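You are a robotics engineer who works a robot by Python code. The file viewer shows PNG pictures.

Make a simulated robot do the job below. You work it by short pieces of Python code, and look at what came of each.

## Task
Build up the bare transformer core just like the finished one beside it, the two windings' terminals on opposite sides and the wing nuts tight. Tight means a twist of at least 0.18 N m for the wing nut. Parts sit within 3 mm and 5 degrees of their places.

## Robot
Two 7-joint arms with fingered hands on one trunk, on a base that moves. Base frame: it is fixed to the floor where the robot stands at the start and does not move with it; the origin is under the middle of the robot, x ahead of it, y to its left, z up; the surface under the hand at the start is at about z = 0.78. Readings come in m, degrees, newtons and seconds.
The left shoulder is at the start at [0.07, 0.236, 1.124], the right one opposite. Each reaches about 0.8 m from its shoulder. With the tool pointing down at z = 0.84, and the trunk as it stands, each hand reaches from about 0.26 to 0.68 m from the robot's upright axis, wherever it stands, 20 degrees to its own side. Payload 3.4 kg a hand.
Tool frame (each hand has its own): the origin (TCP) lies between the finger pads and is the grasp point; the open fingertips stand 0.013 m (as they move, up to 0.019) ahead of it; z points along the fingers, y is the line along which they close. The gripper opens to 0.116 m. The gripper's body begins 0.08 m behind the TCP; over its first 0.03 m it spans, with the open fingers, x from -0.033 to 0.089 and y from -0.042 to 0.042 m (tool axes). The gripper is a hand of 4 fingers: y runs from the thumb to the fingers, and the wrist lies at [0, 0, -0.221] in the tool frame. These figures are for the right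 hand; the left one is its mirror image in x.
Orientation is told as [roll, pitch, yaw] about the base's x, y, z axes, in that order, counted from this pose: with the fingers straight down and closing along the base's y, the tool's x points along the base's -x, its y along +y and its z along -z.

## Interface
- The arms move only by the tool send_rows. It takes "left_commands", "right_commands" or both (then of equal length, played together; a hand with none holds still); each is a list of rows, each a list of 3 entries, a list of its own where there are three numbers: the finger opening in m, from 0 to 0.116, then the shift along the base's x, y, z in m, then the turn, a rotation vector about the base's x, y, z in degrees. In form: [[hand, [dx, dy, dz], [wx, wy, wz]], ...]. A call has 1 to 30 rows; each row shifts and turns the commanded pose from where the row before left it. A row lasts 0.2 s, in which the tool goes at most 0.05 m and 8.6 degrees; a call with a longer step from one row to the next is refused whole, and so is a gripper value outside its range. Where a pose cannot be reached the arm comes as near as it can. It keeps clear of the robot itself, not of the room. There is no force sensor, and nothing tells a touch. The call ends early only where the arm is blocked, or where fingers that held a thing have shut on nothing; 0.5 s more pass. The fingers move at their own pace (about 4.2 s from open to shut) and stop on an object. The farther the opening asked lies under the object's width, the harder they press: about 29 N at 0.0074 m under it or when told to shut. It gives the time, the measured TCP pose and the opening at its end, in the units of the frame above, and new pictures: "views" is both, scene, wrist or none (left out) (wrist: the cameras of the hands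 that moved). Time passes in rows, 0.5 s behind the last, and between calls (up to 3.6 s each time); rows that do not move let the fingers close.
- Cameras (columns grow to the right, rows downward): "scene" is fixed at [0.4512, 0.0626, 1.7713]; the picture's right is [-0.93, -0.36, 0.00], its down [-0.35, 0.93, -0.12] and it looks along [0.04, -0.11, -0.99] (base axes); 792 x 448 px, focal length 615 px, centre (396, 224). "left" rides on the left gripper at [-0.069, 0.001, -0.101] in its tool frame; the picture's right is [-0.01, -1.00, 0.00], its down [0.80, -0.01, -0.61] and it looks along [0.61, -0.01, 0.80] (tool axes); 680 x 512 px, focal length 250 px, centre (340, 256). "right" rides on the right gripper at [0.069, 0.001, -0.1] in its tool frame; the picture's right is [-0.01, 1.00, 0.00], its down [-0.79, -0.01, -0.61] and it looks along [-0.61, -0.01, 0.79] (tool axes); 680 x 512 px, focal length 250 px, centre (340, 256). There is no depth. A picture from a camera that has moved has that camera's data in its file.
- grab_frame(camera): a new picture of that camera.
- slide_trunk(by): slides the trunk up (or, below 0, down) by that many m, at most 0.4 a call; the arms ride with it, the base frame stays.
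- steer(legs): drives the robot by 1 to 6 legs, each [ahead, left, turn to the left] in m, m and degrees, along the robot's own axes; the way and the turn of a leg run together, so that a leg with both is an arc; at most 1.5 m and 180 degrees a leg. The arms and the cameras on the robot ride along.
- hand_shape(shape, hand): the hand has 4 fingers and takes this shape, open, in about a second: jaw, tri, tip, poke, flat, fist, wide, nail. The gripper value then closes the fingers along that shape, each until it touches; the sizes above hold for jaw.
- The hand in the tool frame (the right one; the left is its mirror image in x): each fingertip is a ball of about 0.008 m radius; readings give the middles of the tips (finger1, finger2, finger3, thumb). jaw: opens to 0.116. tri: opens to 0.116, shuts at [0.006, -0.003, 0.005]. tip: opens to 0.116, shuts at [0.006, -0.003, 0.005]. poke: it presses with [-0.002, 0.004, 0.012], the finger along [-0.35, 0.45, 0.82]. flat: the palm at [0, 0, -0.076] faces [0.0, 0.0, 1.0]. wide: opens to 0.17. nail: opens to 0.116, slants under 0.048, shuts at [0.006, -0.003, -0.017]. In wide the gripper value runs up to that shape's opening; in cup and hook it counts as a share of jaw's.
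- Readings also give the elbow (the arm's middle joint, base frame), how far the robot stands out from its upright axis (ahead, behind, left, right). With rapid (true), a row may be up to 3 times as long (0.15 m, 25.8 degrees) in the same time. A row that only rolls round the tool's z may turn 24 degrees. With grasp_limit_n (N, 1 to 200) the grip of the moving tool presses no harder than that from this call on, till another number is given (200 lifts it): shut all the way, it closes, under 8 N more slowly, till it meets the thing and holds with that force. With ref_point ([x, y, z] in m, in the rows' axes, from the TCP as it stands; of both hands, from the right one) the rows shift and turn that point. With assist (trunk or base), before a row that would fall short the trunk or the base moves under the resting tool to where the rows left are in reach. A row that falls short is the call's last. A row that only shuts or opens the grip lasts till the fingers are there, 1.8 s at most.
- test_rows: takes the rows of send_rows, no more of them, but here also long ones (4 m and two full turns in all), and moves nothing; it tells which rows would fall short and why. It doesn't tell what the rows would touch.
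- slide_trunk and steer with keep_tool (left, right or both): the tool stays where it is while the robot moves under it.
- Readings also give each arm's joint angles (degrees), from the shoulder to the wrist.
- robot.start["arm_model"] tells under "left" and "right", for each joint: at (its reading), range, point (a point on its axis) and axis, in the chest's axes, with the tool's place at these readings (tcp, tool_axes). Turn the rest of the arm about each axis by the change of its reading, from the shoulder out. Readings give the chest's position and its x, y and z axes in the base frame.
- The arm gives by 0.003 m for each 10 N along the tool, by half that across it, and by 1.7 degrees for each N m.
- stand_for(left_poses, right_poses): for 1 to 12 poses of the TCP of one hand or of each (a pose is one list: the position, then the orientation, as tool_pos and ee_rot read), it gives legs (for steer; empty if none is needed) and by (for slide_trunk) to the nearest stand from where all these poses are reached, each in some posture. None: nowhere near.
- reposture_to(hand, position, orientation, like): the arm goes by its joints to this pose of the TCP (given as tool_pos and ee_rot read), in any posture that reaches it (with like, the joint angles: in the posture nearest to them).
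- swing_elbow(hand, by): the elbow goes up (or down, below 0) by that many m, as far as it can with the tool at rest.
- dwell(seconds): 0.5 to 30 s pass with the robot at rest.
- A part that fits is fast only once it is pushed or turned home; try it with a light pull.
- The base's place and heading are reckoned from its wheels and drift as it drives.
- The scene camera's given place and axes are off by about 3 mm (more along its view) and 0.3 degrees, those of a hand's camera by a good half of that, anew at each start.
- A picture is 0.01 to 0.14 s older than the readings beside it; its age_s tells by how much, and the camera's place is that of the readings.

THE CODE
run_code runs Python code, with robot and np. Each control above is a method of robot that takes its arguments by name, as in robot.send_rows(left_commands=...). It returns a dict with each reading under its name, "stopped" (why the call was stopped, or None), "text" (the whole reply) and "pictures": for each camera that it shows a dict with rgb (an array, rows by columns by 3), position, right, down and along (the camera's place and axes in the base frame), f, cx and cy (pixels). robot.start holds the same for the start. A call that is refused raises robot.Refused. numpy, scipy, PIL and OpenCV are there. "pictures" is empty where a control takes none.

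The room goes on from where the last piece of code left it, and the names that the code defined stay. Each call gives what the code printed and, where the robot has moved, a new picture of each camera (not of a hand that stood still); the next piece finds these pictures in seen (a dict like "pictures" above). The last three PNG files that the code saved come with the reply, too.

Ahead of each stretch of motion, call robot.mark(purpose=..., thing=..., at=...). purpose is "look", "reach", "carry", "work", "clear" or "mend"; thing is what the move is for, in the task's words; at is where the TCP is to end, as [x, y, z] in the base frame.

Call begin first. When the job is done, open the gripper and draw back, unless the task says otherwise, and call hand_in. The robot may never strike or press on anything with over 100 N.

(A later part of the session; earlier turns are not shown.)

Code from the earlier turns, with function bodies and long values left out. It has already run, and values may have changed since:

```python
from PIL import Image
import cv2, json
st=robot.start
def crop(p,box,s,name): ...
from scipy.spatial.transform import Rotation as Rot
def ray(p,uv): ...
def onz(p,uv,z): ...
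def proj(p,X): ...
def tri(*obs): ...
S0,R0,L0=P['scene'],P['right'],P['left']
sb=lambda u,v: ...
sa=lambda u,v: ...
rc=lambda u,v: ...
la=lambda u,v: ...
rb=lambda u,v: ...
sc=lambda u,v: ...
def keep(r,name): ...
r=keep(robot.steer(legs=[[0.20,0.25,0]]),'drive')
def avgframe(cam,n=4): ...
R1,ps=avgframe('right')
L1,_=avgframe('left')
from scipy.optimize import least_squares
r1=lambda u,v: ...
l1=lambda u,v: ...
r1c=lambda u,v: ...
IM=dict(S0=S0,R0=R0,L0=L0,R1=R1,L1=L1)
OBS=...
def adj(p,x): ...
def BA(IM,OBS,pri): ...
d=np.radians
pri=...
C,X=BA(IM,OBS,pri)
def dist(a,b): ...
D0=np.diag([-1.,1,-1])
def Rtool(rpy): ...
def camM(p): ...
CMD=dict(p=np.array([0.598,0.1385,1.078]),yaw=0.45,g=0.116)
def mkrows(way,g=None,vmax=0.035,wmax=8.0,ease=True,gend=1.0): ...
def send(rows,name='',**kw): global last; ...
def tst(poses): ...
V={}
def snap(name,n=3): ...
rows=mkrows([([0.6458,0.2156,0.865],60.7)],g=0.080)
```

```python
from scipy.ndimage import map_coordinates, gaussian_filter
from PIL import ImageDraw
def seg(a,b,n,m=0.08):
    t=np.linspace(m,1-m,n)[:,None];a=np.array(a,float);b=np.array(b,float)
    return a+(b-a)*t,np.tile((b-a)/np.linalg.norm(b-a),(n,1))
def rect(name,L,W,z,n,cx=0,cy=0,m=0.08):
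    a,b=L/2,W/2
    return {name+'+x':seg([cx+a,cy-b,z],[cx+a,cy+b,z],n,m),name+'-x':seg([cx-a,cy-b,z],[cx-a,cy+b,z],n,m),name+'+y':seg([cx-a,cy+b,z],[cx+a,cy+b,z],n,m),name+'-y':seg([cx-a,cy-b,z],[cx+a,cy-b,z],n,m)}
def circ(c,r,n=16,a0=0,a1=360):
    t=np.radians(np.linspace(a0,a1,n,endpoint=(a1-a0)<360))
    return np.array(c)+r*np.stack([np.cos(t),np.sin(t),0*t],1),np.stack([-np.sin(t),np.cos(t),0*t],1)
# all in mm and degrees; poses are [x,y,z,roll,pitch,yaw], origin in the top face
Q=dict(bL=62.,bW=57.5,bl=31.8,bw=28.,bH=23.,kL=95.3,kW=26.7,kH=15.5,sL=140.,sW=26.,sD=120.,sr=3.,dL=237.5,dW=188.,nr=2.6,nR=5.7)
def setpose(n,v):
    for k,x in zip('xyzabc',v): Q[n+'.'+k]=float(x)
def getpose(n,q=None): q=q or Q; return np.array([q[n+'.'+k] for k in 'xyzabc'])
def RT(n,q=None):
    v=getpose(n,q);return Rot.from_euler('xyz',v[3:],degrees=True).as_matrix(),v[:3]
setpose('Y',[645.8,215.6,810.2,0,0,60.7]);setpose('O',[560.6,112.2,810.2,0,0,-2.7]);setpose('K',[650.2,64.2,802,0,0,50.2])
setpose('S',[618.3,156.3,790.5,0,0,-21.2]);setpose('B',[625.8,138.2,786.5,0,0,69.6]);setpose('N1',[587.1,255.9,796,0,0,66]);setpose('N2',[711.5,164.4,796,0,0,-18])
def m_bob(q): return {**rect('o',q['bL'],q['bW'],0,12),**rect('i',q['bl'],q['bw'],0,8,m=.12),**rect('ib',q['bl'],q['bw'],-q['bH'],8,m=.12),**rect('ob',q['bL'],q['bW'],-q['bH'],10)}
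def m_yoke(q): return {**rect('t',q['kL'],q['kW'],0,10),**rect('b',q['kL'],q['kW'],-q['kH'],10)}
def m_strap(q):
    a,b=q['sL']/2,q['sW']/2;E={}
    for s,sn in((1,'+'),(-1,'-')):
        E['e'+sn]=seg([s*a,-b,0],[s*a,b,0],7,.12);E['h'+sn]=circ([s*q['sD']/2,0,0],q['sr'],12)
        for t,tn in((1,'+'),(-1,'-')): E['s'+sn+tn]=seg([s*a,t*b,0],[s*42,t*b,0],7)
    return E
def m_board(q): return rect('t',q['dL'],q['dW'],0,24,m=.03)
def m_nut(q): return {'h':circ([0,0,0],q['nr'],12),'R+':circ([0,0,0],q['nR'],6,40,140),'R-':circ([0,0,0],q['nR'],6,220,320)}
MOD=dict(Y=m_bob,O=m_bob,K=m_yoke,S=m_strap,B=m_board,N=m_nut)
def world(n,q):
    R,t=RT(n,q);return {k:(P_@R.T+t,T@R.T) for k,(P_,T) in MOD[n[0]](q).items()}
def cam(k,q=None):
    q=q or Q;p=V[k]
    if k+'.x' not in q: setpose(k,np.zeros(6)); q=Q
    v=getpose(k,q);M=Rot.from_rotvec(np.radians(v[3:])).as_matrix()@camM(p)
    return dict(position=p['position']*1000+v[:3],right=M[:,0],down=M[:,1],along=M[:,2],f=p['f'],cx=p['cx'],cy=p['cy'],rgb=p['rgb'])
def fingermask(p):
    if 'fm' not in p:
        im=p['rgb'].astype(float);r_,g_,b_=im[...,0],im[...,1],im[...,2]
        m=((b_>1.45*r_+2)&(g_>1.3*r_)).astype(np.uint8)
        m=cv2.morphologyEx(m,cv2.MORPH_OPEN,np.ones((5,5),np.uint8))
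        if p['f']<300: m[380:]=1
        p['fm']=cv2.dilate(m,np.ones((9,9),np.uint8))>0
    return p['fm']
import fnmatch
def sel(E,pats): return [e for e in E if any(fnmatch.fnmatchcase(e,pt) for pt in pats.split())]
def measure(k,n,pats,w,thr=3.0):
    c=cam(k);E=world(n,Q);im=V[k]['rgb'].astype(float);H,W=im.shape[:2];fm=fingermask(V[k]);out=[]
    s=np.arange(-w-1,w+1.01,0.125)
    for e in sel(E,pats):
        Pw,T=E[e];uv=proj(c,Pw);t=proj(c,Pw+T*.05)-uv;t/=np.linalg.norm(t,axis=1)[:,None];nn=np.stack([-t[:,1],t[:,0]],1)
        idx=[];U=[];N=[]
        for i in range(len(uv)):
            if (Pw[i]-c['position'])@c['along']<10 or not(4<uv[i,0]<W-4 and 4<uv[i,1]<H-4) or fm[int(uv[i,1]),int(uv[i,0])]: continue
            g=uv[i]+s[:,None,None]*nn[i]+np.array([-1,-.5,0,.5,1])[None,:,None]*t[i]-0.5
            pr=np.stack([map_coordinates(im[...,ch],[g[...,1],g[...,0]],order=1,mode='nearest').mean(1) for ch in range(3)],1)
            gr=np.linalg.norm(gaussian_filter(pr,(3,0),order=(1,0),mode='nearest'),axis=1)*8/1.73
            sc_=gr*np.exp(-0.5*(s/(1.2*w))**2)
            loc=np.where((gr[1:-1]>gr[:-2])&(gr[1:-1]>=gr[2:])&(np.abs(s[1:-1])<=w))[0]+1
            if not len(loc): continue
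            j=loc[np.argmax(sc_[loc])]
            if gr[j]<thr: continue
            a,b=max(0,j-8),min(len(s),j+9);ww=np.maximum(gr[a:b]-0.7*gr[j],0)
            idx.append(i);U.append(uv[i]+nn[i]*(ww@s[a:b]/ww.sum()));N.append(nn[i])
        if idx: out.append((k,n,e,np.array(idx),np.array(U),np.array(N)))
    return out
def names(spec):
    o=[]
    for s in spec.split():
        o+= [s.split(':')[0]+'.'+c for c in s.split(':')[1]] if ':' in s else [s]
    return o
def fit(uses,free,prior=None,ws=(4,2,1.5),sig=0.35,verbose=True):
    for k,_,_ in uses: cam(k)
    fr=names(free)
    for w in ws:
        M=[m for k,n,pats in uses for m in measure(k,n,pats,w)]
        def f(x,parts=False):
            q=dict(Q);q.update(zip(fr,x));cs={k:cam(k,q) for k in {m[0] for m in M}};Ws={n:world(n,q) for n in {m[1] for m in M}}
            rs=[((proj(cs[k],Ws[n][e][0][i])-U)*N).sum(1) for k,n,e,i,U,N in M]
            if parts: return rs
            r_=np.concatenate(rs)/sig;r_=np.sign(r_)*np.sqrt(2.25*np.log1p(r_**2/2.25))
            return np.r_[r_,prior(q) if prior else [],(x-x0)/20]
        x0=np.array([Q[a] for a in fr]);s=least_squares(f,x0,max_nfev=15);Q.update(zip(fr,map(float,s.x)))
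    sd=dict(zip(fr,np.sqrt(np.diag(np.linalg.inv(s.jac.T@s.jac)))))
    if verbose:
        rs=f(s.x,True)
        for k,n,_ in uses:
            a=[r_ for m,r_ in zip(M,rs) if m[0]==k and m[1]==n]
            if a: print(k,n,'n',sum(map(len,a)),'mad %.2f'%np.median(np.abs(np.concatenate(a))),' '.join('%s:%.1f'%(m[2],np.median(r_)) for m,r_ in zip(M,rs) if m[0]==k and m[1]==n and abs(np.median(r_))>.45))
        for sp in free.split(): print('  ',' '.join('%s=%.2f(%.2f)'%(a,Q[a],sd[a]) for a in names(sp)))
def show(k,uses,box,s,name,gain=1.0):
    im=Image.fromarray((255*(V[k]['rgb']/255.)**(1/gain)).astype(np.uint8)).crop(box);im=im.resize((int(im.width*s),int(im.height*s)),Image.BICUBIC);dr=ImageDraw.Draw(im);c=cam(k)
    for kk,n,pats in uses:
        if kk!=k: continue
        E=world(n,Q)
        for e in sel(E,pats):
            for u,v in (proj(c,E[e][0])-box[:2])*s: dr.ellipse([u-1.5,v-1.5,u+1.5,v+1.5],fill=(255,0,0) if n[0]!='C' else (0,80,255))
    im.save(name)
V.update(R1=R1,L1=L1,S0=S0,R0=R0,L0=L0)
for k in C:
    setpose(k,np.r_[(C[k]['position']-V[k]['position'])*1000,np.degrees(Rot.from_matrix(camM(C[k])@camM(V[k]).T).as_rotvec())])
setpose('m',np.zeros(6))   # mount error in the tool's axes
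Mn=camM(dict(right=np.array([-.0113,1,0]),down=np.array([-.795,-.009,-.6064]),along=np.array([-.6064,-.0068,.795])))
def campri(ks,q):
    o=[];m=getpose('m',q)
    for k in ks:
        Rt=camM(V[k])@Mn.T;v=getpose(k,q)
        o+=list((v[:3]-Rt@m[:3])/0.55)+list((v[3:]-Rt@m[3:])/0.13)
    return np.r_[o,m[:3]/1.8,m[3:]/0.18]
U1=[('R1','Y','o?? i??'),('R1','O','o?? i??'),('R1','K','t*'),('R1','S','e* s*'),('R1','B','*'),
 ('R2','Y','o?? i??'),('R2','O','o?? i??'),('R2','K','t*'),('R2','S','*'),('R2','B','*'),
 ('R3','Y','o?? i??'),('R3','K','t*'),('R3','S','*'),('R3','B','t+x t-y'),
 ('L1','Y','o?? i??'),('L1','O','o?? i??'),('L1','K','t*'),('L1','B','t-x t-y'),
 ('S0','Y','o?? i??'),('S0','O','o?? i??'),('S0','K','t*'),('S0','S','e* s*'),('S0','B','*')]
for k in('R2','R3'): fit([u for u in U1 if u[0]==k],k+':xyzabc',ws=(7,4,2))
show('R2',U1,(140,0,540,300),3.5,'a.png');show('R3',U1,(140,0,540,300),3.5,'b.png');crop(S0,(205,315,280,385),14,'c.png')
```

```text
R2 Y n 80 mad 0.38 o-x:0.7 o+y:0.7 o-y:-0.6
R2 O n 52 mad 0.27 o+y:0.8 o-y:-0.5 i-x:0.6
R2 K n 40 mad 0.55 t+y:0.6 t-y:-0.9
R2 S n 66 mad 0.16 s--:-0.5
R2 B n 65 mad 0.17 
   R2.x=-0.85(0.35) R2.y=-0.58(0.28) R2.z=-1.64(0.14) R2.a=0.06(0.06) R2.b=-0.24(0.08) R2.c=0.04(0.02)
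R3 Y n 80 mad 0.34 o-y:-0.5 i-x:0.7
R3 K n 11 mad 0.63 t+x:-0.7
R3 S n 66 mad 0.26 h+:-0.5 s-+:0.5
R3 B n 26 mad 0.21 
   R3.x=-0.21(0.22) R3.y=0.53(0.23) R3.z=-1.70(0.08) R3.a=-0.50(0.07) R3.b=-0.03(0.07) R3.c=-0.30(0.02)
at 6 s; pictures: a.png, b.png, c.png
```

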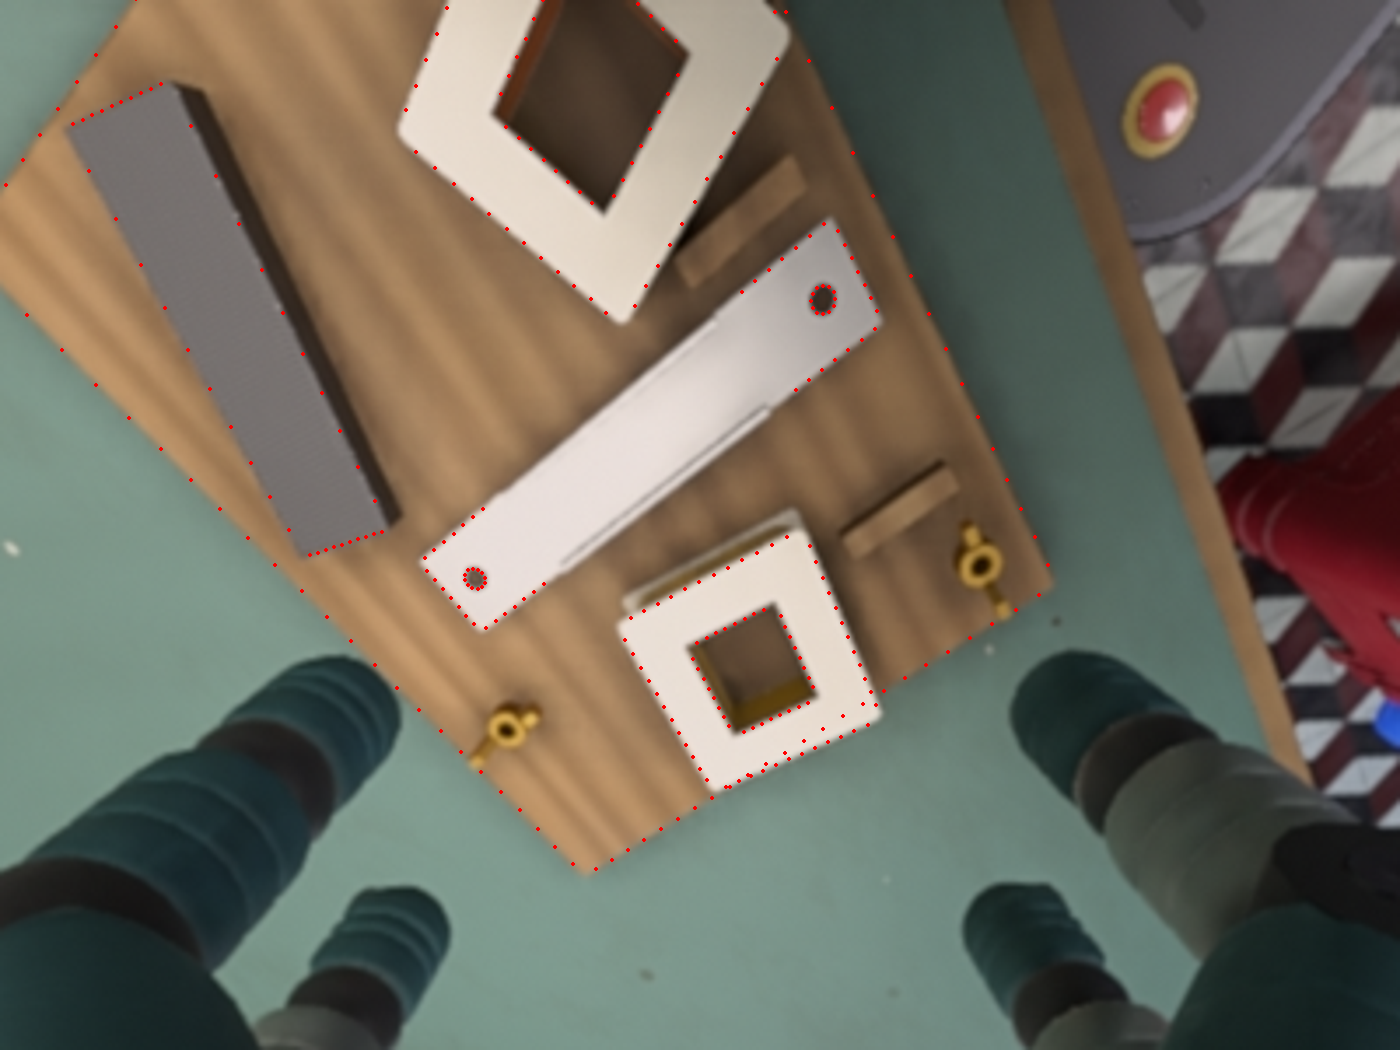

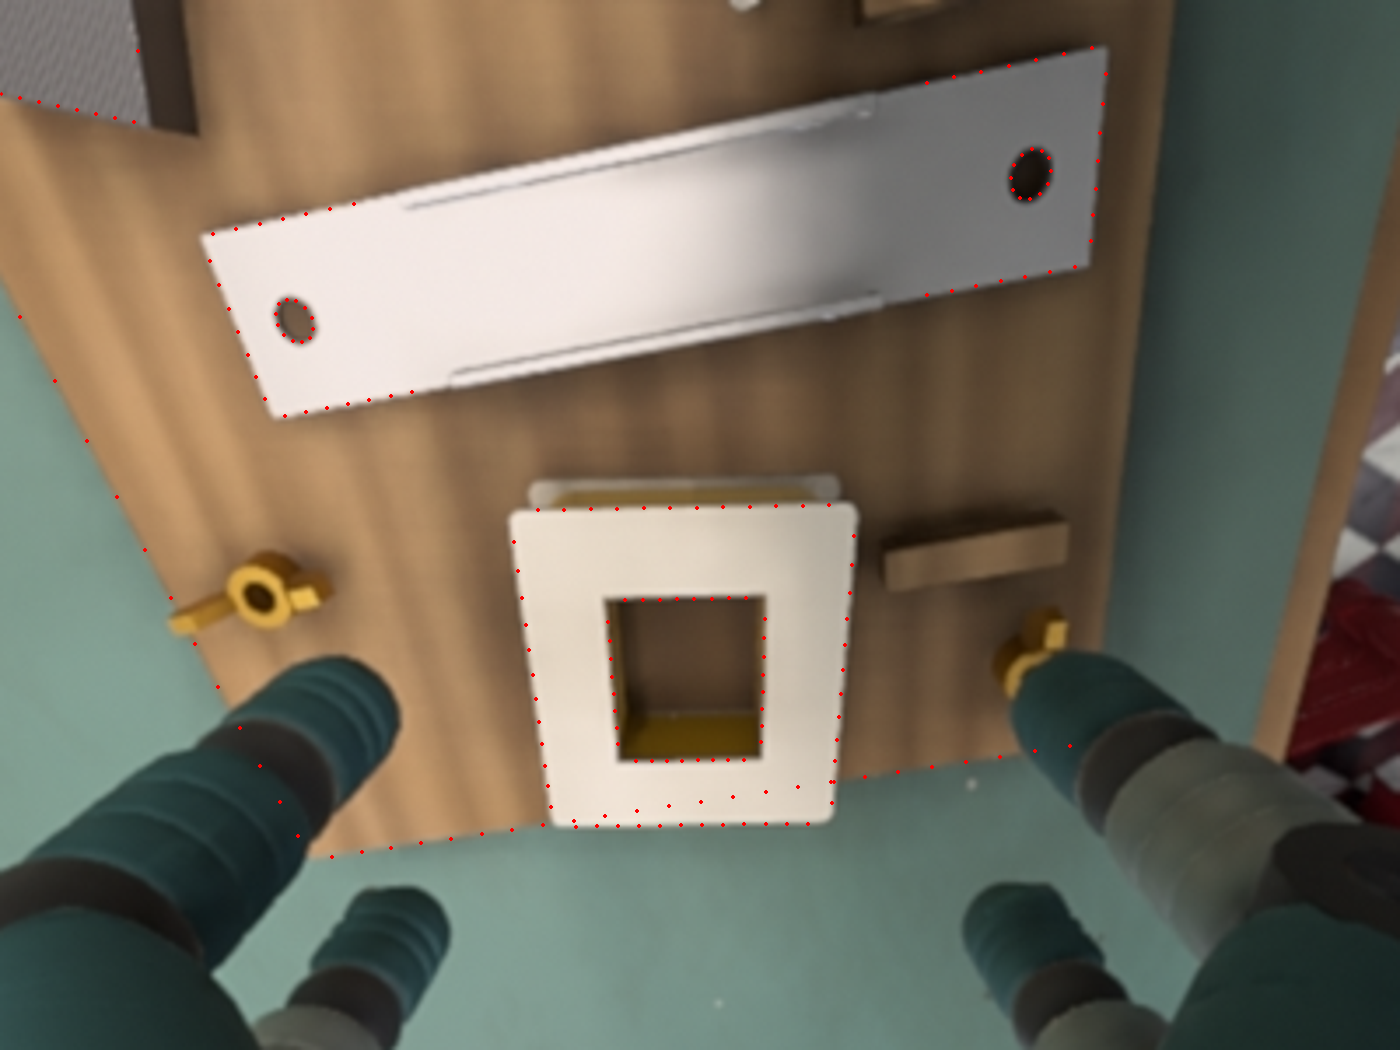

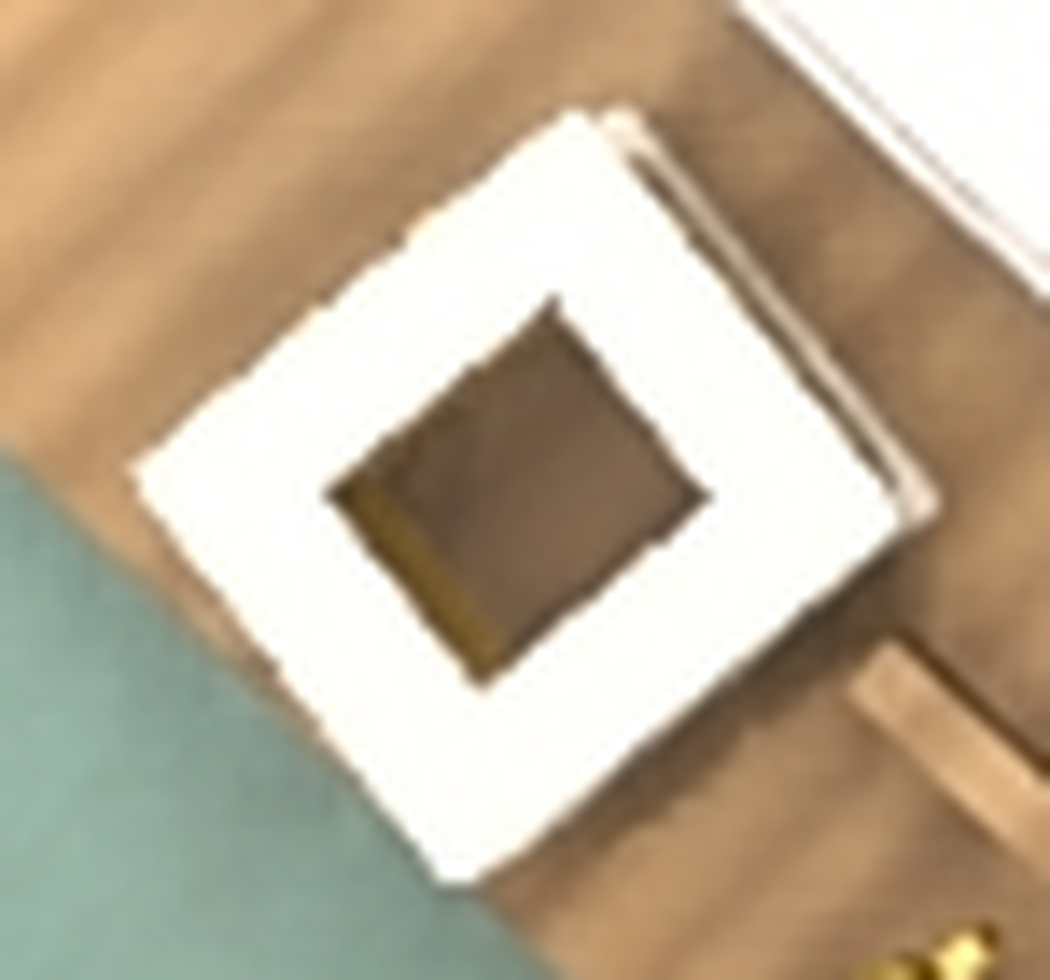

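```python
def pr1(q): return np.r_[campri(['R1','R2','R3'],q),getpose('L1',q)/[2,2,2,.22,.22,.22],getpose('S0',q)/[5,5,5,.3,.3,.5]]
U1+=[('R3','N2','*'),('R2','N2','*'),('R2','N1','*')]
import time;t0=time.time()
fit(U1,'m:xyzabc R1:xyzabc R2:xyzabc R3:xyzabc L1:xyzabc S0:xyzabc Y:xyzc O:xyzc K:xyzc S:xyzc B:xyzc N1:xy N2:xyz bL bW bl bw kL kW sL sW sD sr dL dW nr nR',pr1,ws=(2,1.5))
print(time.time()-t0)
fit([('R3','Y','ib+x ob-x'),('R2','Y','ib+x ob-x'),('R2','K','b+y'),('R3','K','b+y')],'bH kH')
```

```text
R1 Y n 80 mad 0.12 
R1 O n 80 mad 0.09 
R1 K n 40 mad 0.18 
R1 S n 42 mad 0.12 
R1 B n 92 mad 0.12 
R2 Y n 80 mad 0.06 
R2 O n 52 mad 0.17 
R2 K n 40 mad 0.11 
R2 S n 66 mad 0.09 
R2 B n 65 mad 0.09 
R3 Y n 80 mad 0.26 
R3 K n 11 mad 0.25 
R3 S n 66 mad 0.09 
R3 B n 24 mad 0.08 
L1 Y n 80 mad 0.24 i+x:0.5
L1 O n 80 mad 0.35 i-x:-0.5 i+y:-0.6
L1 K n 40 mad 0.05 
L1 B n 40 mad 0.11 
S0 Y n 80 mad 0.08 
S0 O n 80 mad 0.06 
S0 K n 40 mad 0.08 
S0 S n 42 mad 0.13 
S0 B n 96 mad 0.11 
R3 N2 n 24 mad 0.13 
R2 N2 n 24 mad 0.18 
R2 N1 n 24 mad 0.08 
   m.x=1.33(0.85) m.y=-0.70(0.87) m.z=-0.14(1.31) m.a=-0.10(0.09) m.b=-0.04(0.09) m.c=-0.08(0.13)
   R1.x=-1.71(0.89) R1.y=-0.64(0.93) R1.z=0.11(1.31) R1.a=0.14(0.10) R1.b=0.08(0.09) R1.c=0.14(0.13)
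   R2.x=-0.24(0.86) R2.y=-1.21(0.89) R2.z=0.34(1.32) R2.a=0.17(0.07) R2.b=-0.06(0.08) R2.c=0.16(0.13)
   R3.x=-0.15(0.87) R3.y=-1.64(0.87) R3.z=-0.02(1.38) R3.a=0.14(0.09) R3.b=0.06(0.09) R3.c=-0.02(0.13)
   L1.x=0.38(1.18) L1.y=-0.14(1.13) L1.z=-0.08(1.36) L1.a=-0.14(0.10) L1.b=-0.04(0.10) L1.c=-0.17(0.13)
   S0.x=1.26(2.45) S0.y=-2.57(2.47) S0.z=-1.92(2.36) S0.a=-0.24(0.14) S0.b=-0.13(0.14) S0.c=0.49(0.13)
   Y.x=645.49(0.86) Y.y=215.57(0.85) Y.z=811.46(1.61) Y.c=61.12(0.16)
   O.x=560.38(0.87) O.y=111.98(0.94) O.z=811.00(1.63) O.c=-2.68(0.17)
   K.x=650.38(0.95) K.y=64.27(1.04) K.z=803.58(1.65) K.c=50.08(0.16)
   S.x=618.01(0.87) S.y=156.24(0.90) S.z=791.65(1.66) S.c=-21.00(0.13)
   B.x=625.50(0.89) B.y=138.53(0.94) B.z=788.30(1.69) B.c=69.55(0.13)
   N1.x=586.92(0.84) N1.y=256.14(1.12)
   N2.x=710.49(1.62) N2.y=164.37(0.94) N2.z=798.25(2.53)
   bL=62.83(0.20)
   bW=58.86(0.18)
   bl=32.15(0.12)
   bw=28.15(0.11)
   kL=95.61(0.29)
   kW=27.95(0.13)
   sL=140.42(0.45)
   sW=26.46(0.10)
   sD=120.01(0.40)
   sr=3.17(0.04)
   dL=237.43(0.72)
   dW=187.65(0.57)
   nr=2.72(0.06)
   nR=5.79(0.08)
7.255856990814209
R3 Y n 17 mad 0.18 
R2 Y n 18 mad 0.42 ob-x:0.5
R2 K n 10 mad 0.10 
R3 K n 1 mad 0.38 
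   bH=19.72(0.18)
   kH=14.61(0.26)
at 6 s; pictures: none, as the robot has not moved
```

```python
c35=lambda u,v:(140+u/3.5,v/3.5)
Xr,e=tri((cam('R3'),c35(890,590)),(cam('R2'),c35(853,560)));R_,t_=RT('Y');print('rail corner',Xr,e,R_.T@(Xr-t_))
CAMT=np.array([0.0687,0.0013,-0.1003])
def est(k):
    """TCP from the reading and from the camera's place"""
    p=V[k];Rt=camM(p)@Mn.T;a=p['position']-Rt@CAMT;b=np.array(p['rd']['right_tool_pos'])
    e=Rot.from_matrix(Rt@D0).as_euler('xyz',degrees=True);e2=np.array(p['rd']['right_ee_rot'],float)
    for x in(e,e2): x[2]=p['cmd']['yaw']+(x[2]-p['cmd']['yaw']+180)%360-180
    return (a+b)/2,(e+e2)/2
def rebase(k):
    p,e=est(k);print('rebase',(p-CMD['p'])*1000,e-[0,0,CMD['yaw']]);CMD['p']=p;CMD['yaw']=float(e[2])
def hold(g,n=1): return [[g,[0,0,0],[0,0,0]]]*n
rebase('R3')
send(mkrows([([0.6455,0.2156,0.8090],61.1)],g=0.072,vmax=0.02),'downY');snap('R4')
r=send(hold(0.045,2),'gripY',grasp_limit_n=15);snap('R5');print(r['right_fingertips'])
crop(V['R4'],(190,120,490,345),4,'a.png');crop(V['R5'],(190,120,490,345),4,'b.png')
```

```text
rail corner [605.5464 222.1993 801.5727] [array([ 0., -0.]), array([0., 0.])] [-13.4866  38.1797  -9.8903]
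rebase [-1.0865  2.5247  0.5452] [ 0.2131  0.0022 -0.1105]
downY n 4 stopped None cmd [0.6455 0.2156 0.809 ] 61.1 | meas [0.6453, 0.2141, 0.8103] [0.3, 0.0, 61.0] open 0.0711 j [80.4, 23.7, -94.5, 95.9, 80.4, -82.5, -77.4] t 7.7
R4 cam in cmd frame [ 0.0695 -0.0001 -0.1014] [-0.0094  0.9999 -0.0051 -0.7953 -0.0106 -0.6061 -0.6061 -0.0016  0.7954]
gripY n 2 stopped None cmd [0.6455 0.2156 0.809 ] 61.1 | meas [0.6451, 0.2145, 0.8105] [0.3, -0.1, 61.0] open 0.0522 j [80.4, 23.6, -94.5, 95.9, 80.4, -82.5, -77.3] t 8.8
R5 cam in cmd frame [ 0.0693  0.0003 -0.1016] [-0.0094  0.9999 -0.005  -0.795  -0.0105 -0.6066 -0.6066 -0.0017  0.795 ]
[[0.0188, 0.0365, 0.004], [-0.0195, 0.0351, 0.0046], [-0.0195, -0.0343, 0.0042], [0.0187, -0.0322, 0.0039]]
at 9 s; pictures: scene, right, a.png, b.png
```

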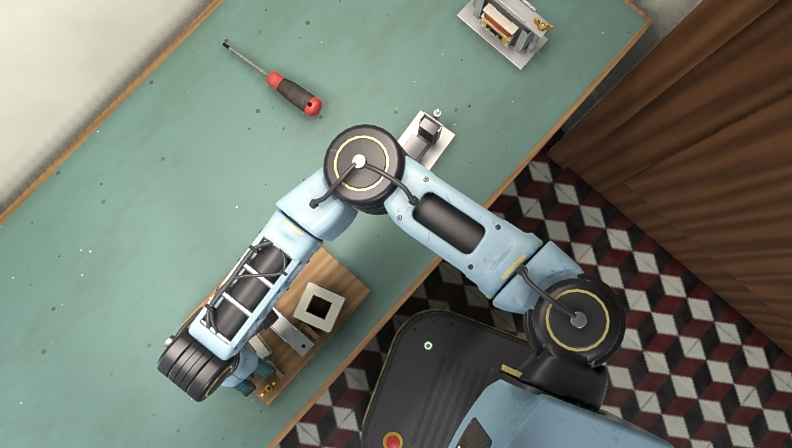

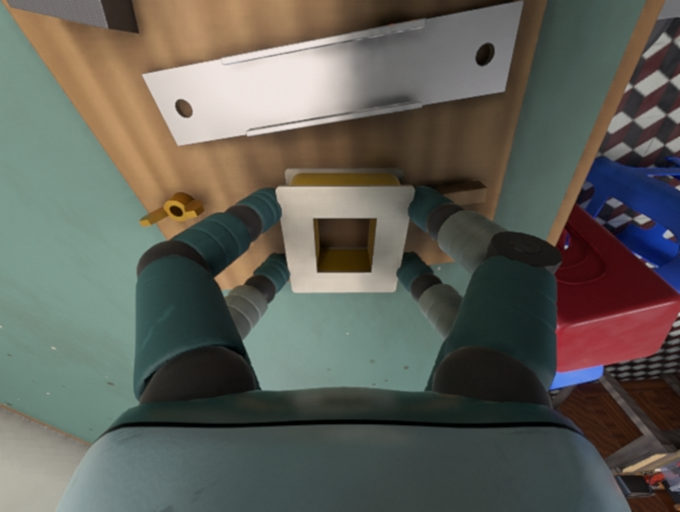

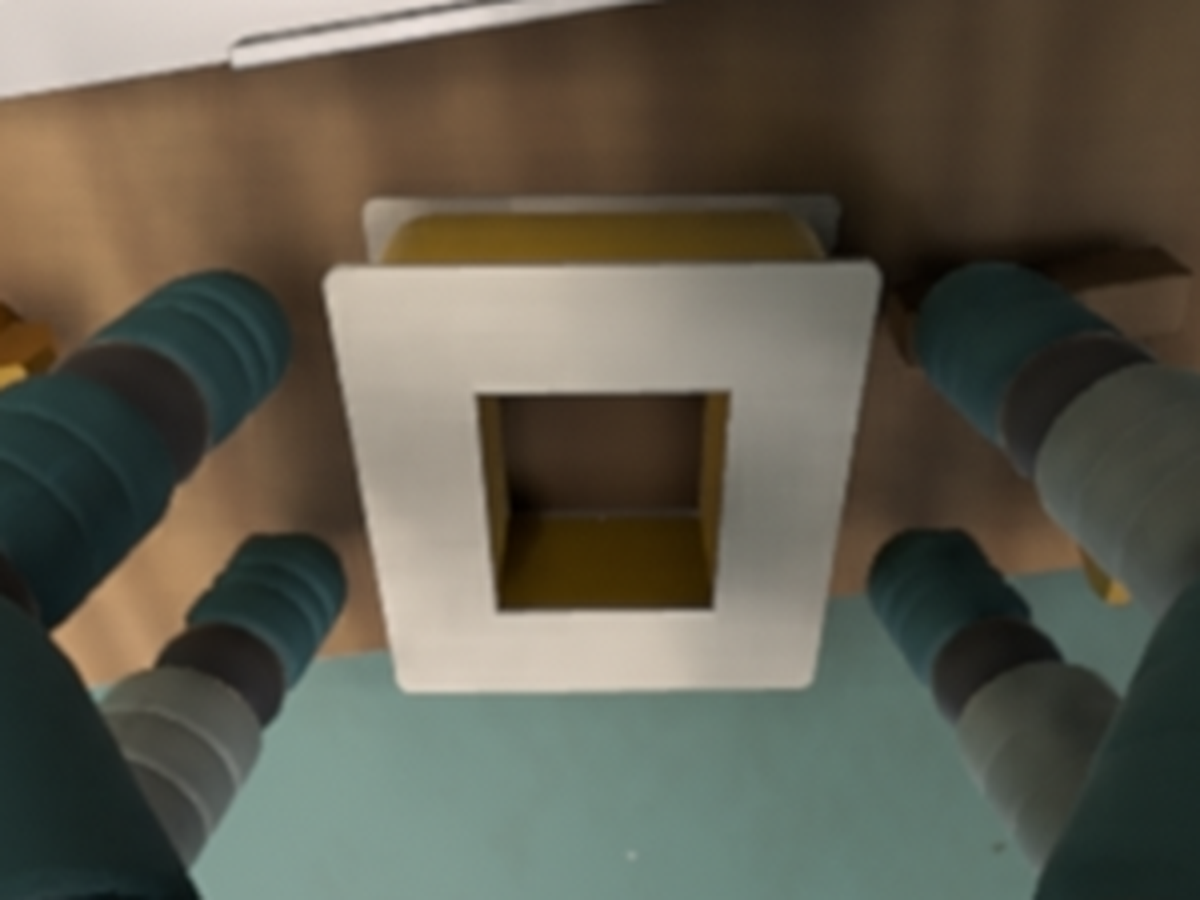

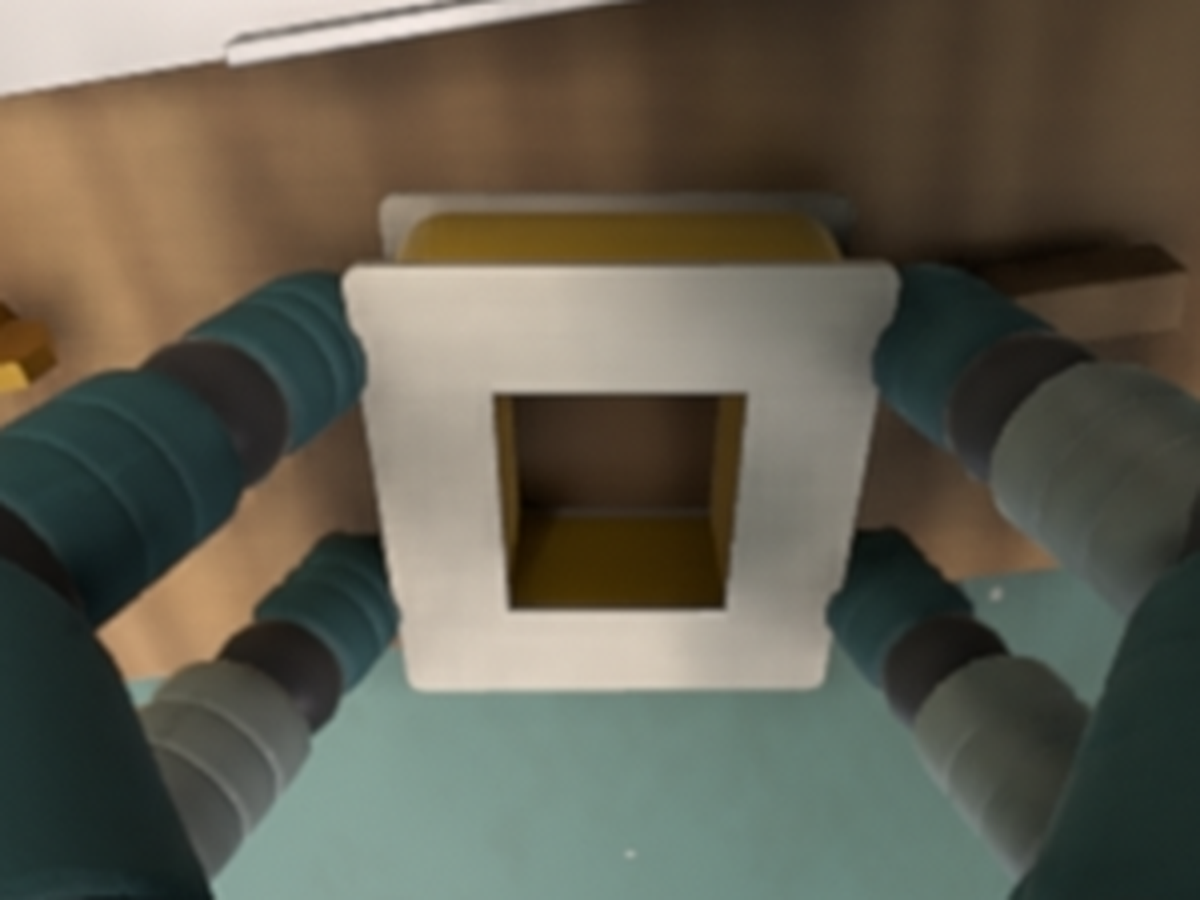

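```python
print(V['R4']['rd']['right_fingertips'])
CC=np.array([0.5125,-0.169,0]);cy=75.5;uu=np.array([np.cos(d(cy)),np.sin(d(cy)),0])
Z=lambda z:np.array([0,0,z])
robot.mark(purpose='carry',thing='yellow winding',at=[0.5125,-0.169,0.821])
send(mkrows([([0.6455,0.2156,0.86],61.1),(CC+0.22*uu+Z(0.925),70),(CC+0.069*uu+Z(0.925),cy)],vmax=0.04),'carryY');snap('R6')
print(last['right_fingertips'])
crop(V['R6'],(170,0,510,310),4,'a.png')
```

```text
[[0.0195, 0.0425, 0.0051], [-0.0193, 0.0434, 0.0054], [-0.0192, -0.0441, 0.0046], [0.0195, -0.0433, 0.0036]]
carryY n 11 stopped stopped in row 11 (right hand): the held thing left the tool; the commanded pose is now the measured one cmd [ 0.5298 -0.1022  0.925 ] 75.5 | meas [0.5324, -0.0948, 0.926] [0.1, -0.1, 75.3] open 0.0451 j [88.9, 95.8, -83.8, 133.8, 93.7, -93.6, -126.7] t 11.4
R6 cam in cmd frame [ 0.0615  0.0009 -0.1004] [-0.0139  0.9999 -0.0025 -0.7965 -0.0125 -0.6045 -0.6045 -0.0064  0.7966]
[[0.0191, 0.0294, 0.0058], [-0.019, 0.0296, 0.0042], [-0.0189, -0.0293, 0.0052], [0.0188, -0.0307, 0.0036]]
at 12 s; pictures: scene, right, a.png
```

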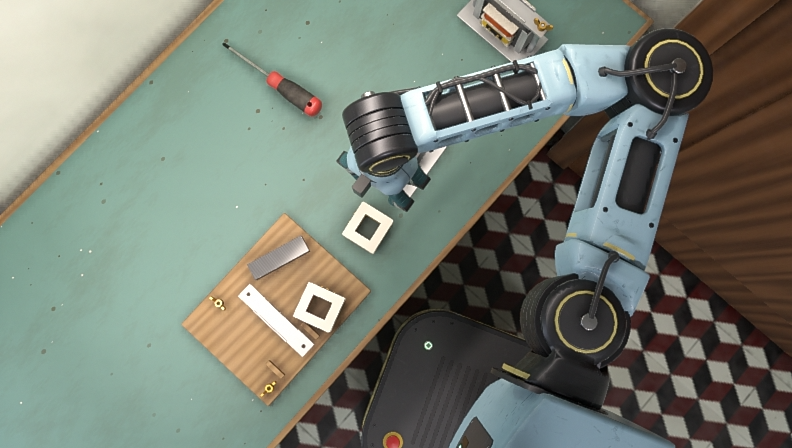

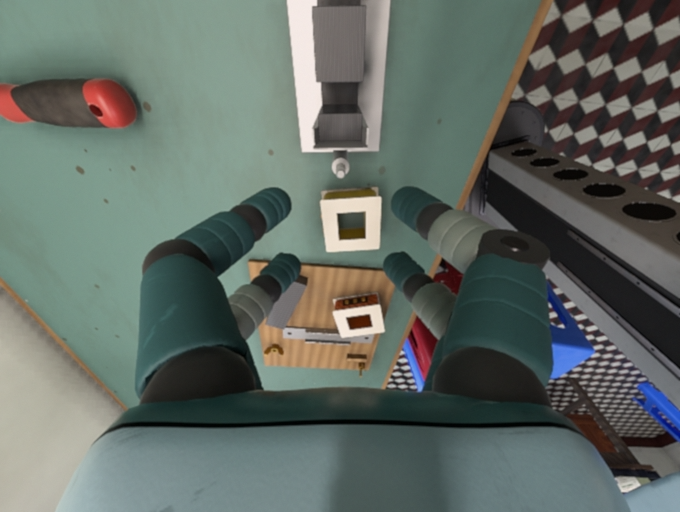

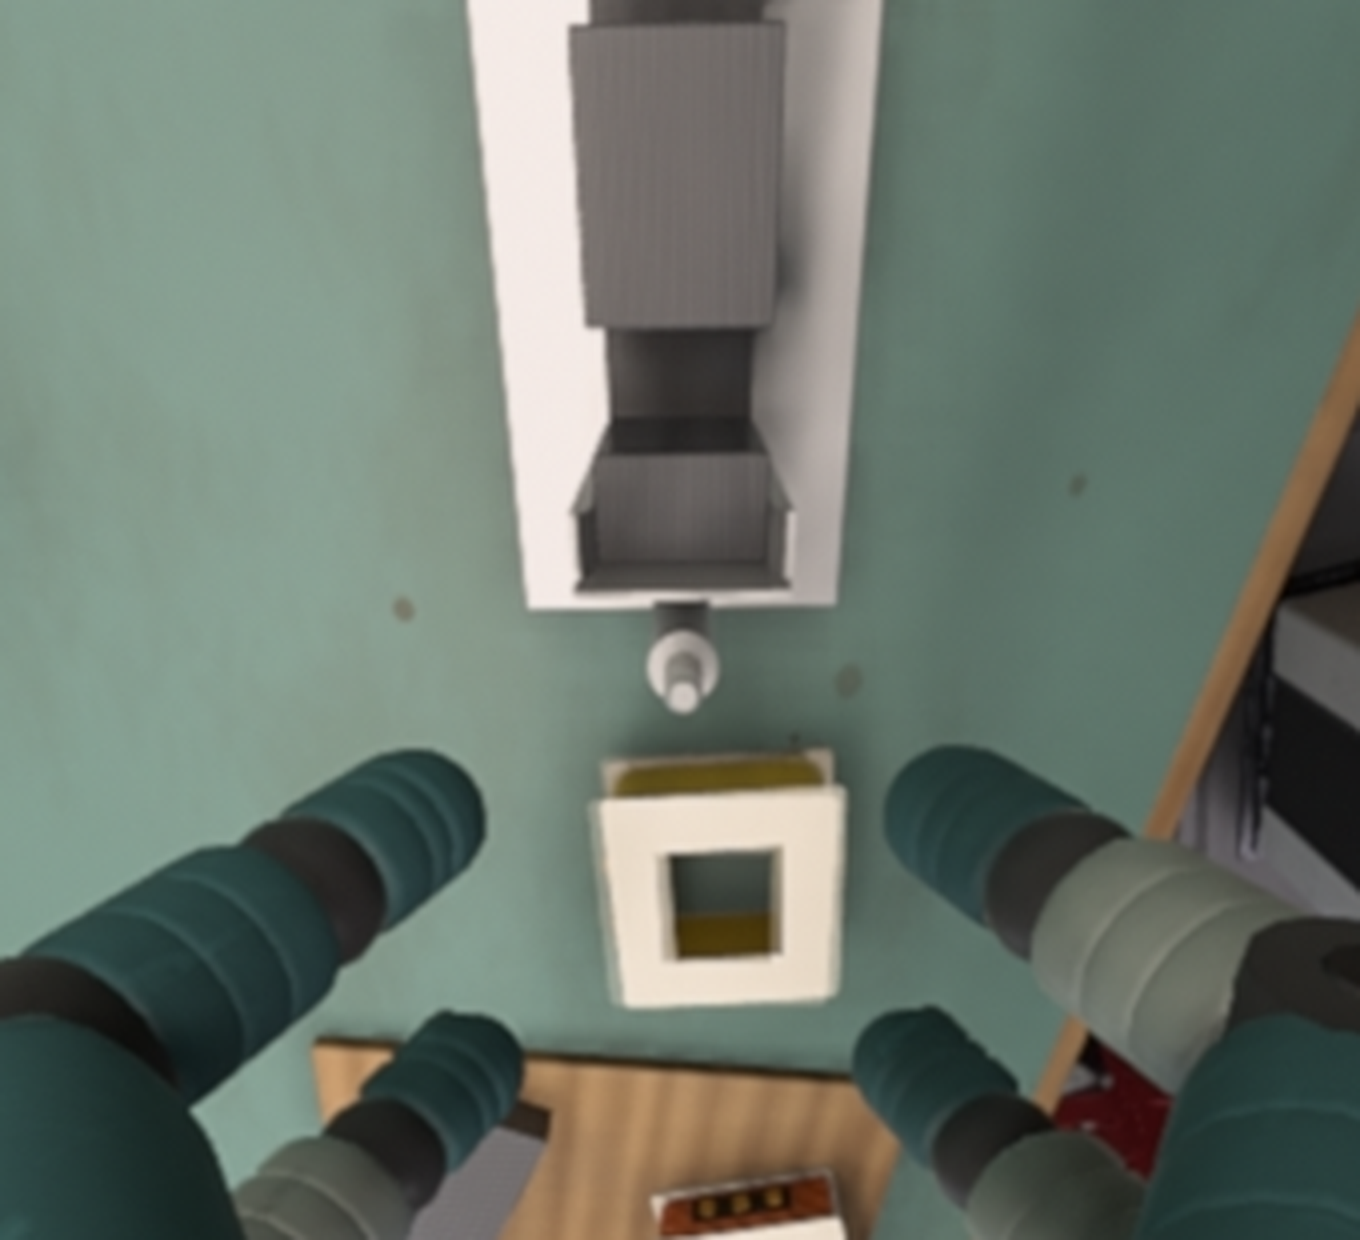

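```python
CMD['p']=np.array(last['right_tool_pos']);CMD['yaw']=last['right_ee_rot'][2]
pend=last['pictures']['right'];print(pend['age_s'],pend['position'])
snap('R6');S2,_=avgframe('scene');V['S2']=S2
setpose('Y5',getpose('Y'))
U2=[('R4','Y','o?? i??'),('R4','S','*'),('R4','K','t+x b+y'),('R4','N2','*'),('R5','S','*'),('R5','K','t+x b+y'),('R5','N2','*')]
for k in('R4','R5'):
    setpose(k,getpose('R3'));fit([u for u in U2 if u[0]==k],k+':xyzabc',lambda q:campri([k],q),ws=(6,3,1.5))
fit([('R5','Y5','o?? i??')],'Y5:xyzabc',ws=(6,3,1.5))
def intool(k,n):
    c=cam(k);Rt=np.stack([c['right'],c['down'],c['along']],1)@(Rot.from_rotvec(d(getpose('m')[3:])).as_matrix()@Mn).T
    tcp=c['position']-Rt@(CAMT*1000+getpose('m')[:3]);R,t=RT(n)
    return Rt.T@(t-tcp),Rot.from_matrix(D0@Rt.T@R).as_euler('xyz',degrees=True)
print('in tool',intool('R5','Y5'))
c4=lambda u,v:(190+u/4,120+v/4)
print('rail',tri((cam('R3'),c35(1068,562)),(cam('R2'),c35(960,490)),(cam('R4'),c4(1183,327))))
crop(pend,(170,0,510,310),3,'a.png');crop(V['R6'],(270,130,430,340),6,'b.png');crop(S2,(320,170,430,270),10,'c.png')
```

```text
0.091 [ 0.5134 -0.1607  1.0251]
R6 cam in cmd frame [ 0.0693  0.0014 -0.0994] [-0.0104  0.9999 -0.0025 -0.7966 -0.0098 -0.6045 -0.6045 -0.0043  0.7966]
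R4 Y n 80 mad 0.40 i+y:0.7 i-y:-0.6
R4 S n 65 mad 0.25 
R4 K n 11 mad 0.16 
R4 N2 n 24 mad 0.39 h:-0.5
   R4.x=-0.79(0.11) R4.y=-2.07(0.12) R4.z=0.89(0.05) R4.a=0.22(0.05) R4.b=-0.15(0.04) R4.c=0.10(0.02)
R5 S n 64 mad 0.23 
R5 K n 11 mad 0.30 b+y:0.5
R5 N2 n 23 mad 0.32 h:-0.5
   R5.x=-0.78(0.17) R5.y=-1.87(0.22) R5.z=0.85(0.06) R5.a=0.13(0.10) R5.b=-0.08(0.06) R5.c=0.07(0.02)
R5 Y5 n 78 mad 0.25 i-x:0.7 i+y:0.8 i-y:-0.8
   Y5.x=643.84(0.06) Y5.y=217.29(0.08) Y5.z=811.07(0.13) Y5.a=-0.32(0.29) Y5.b=0.08(0.15) Y5.c=60.64(0.13)
in tool (array([-1.7047,  2.3838,  0.1049]), array([-0.4986,  0.2063, -0.5646]))
rail (array([574.7529, 235.4695, 797.8592]), [array([-0.6,  0. ]), array([ 0.1, -0.6]), array([0.1, 0.8])])
at 12 s; pictures: a.png, b.png, c.png
```

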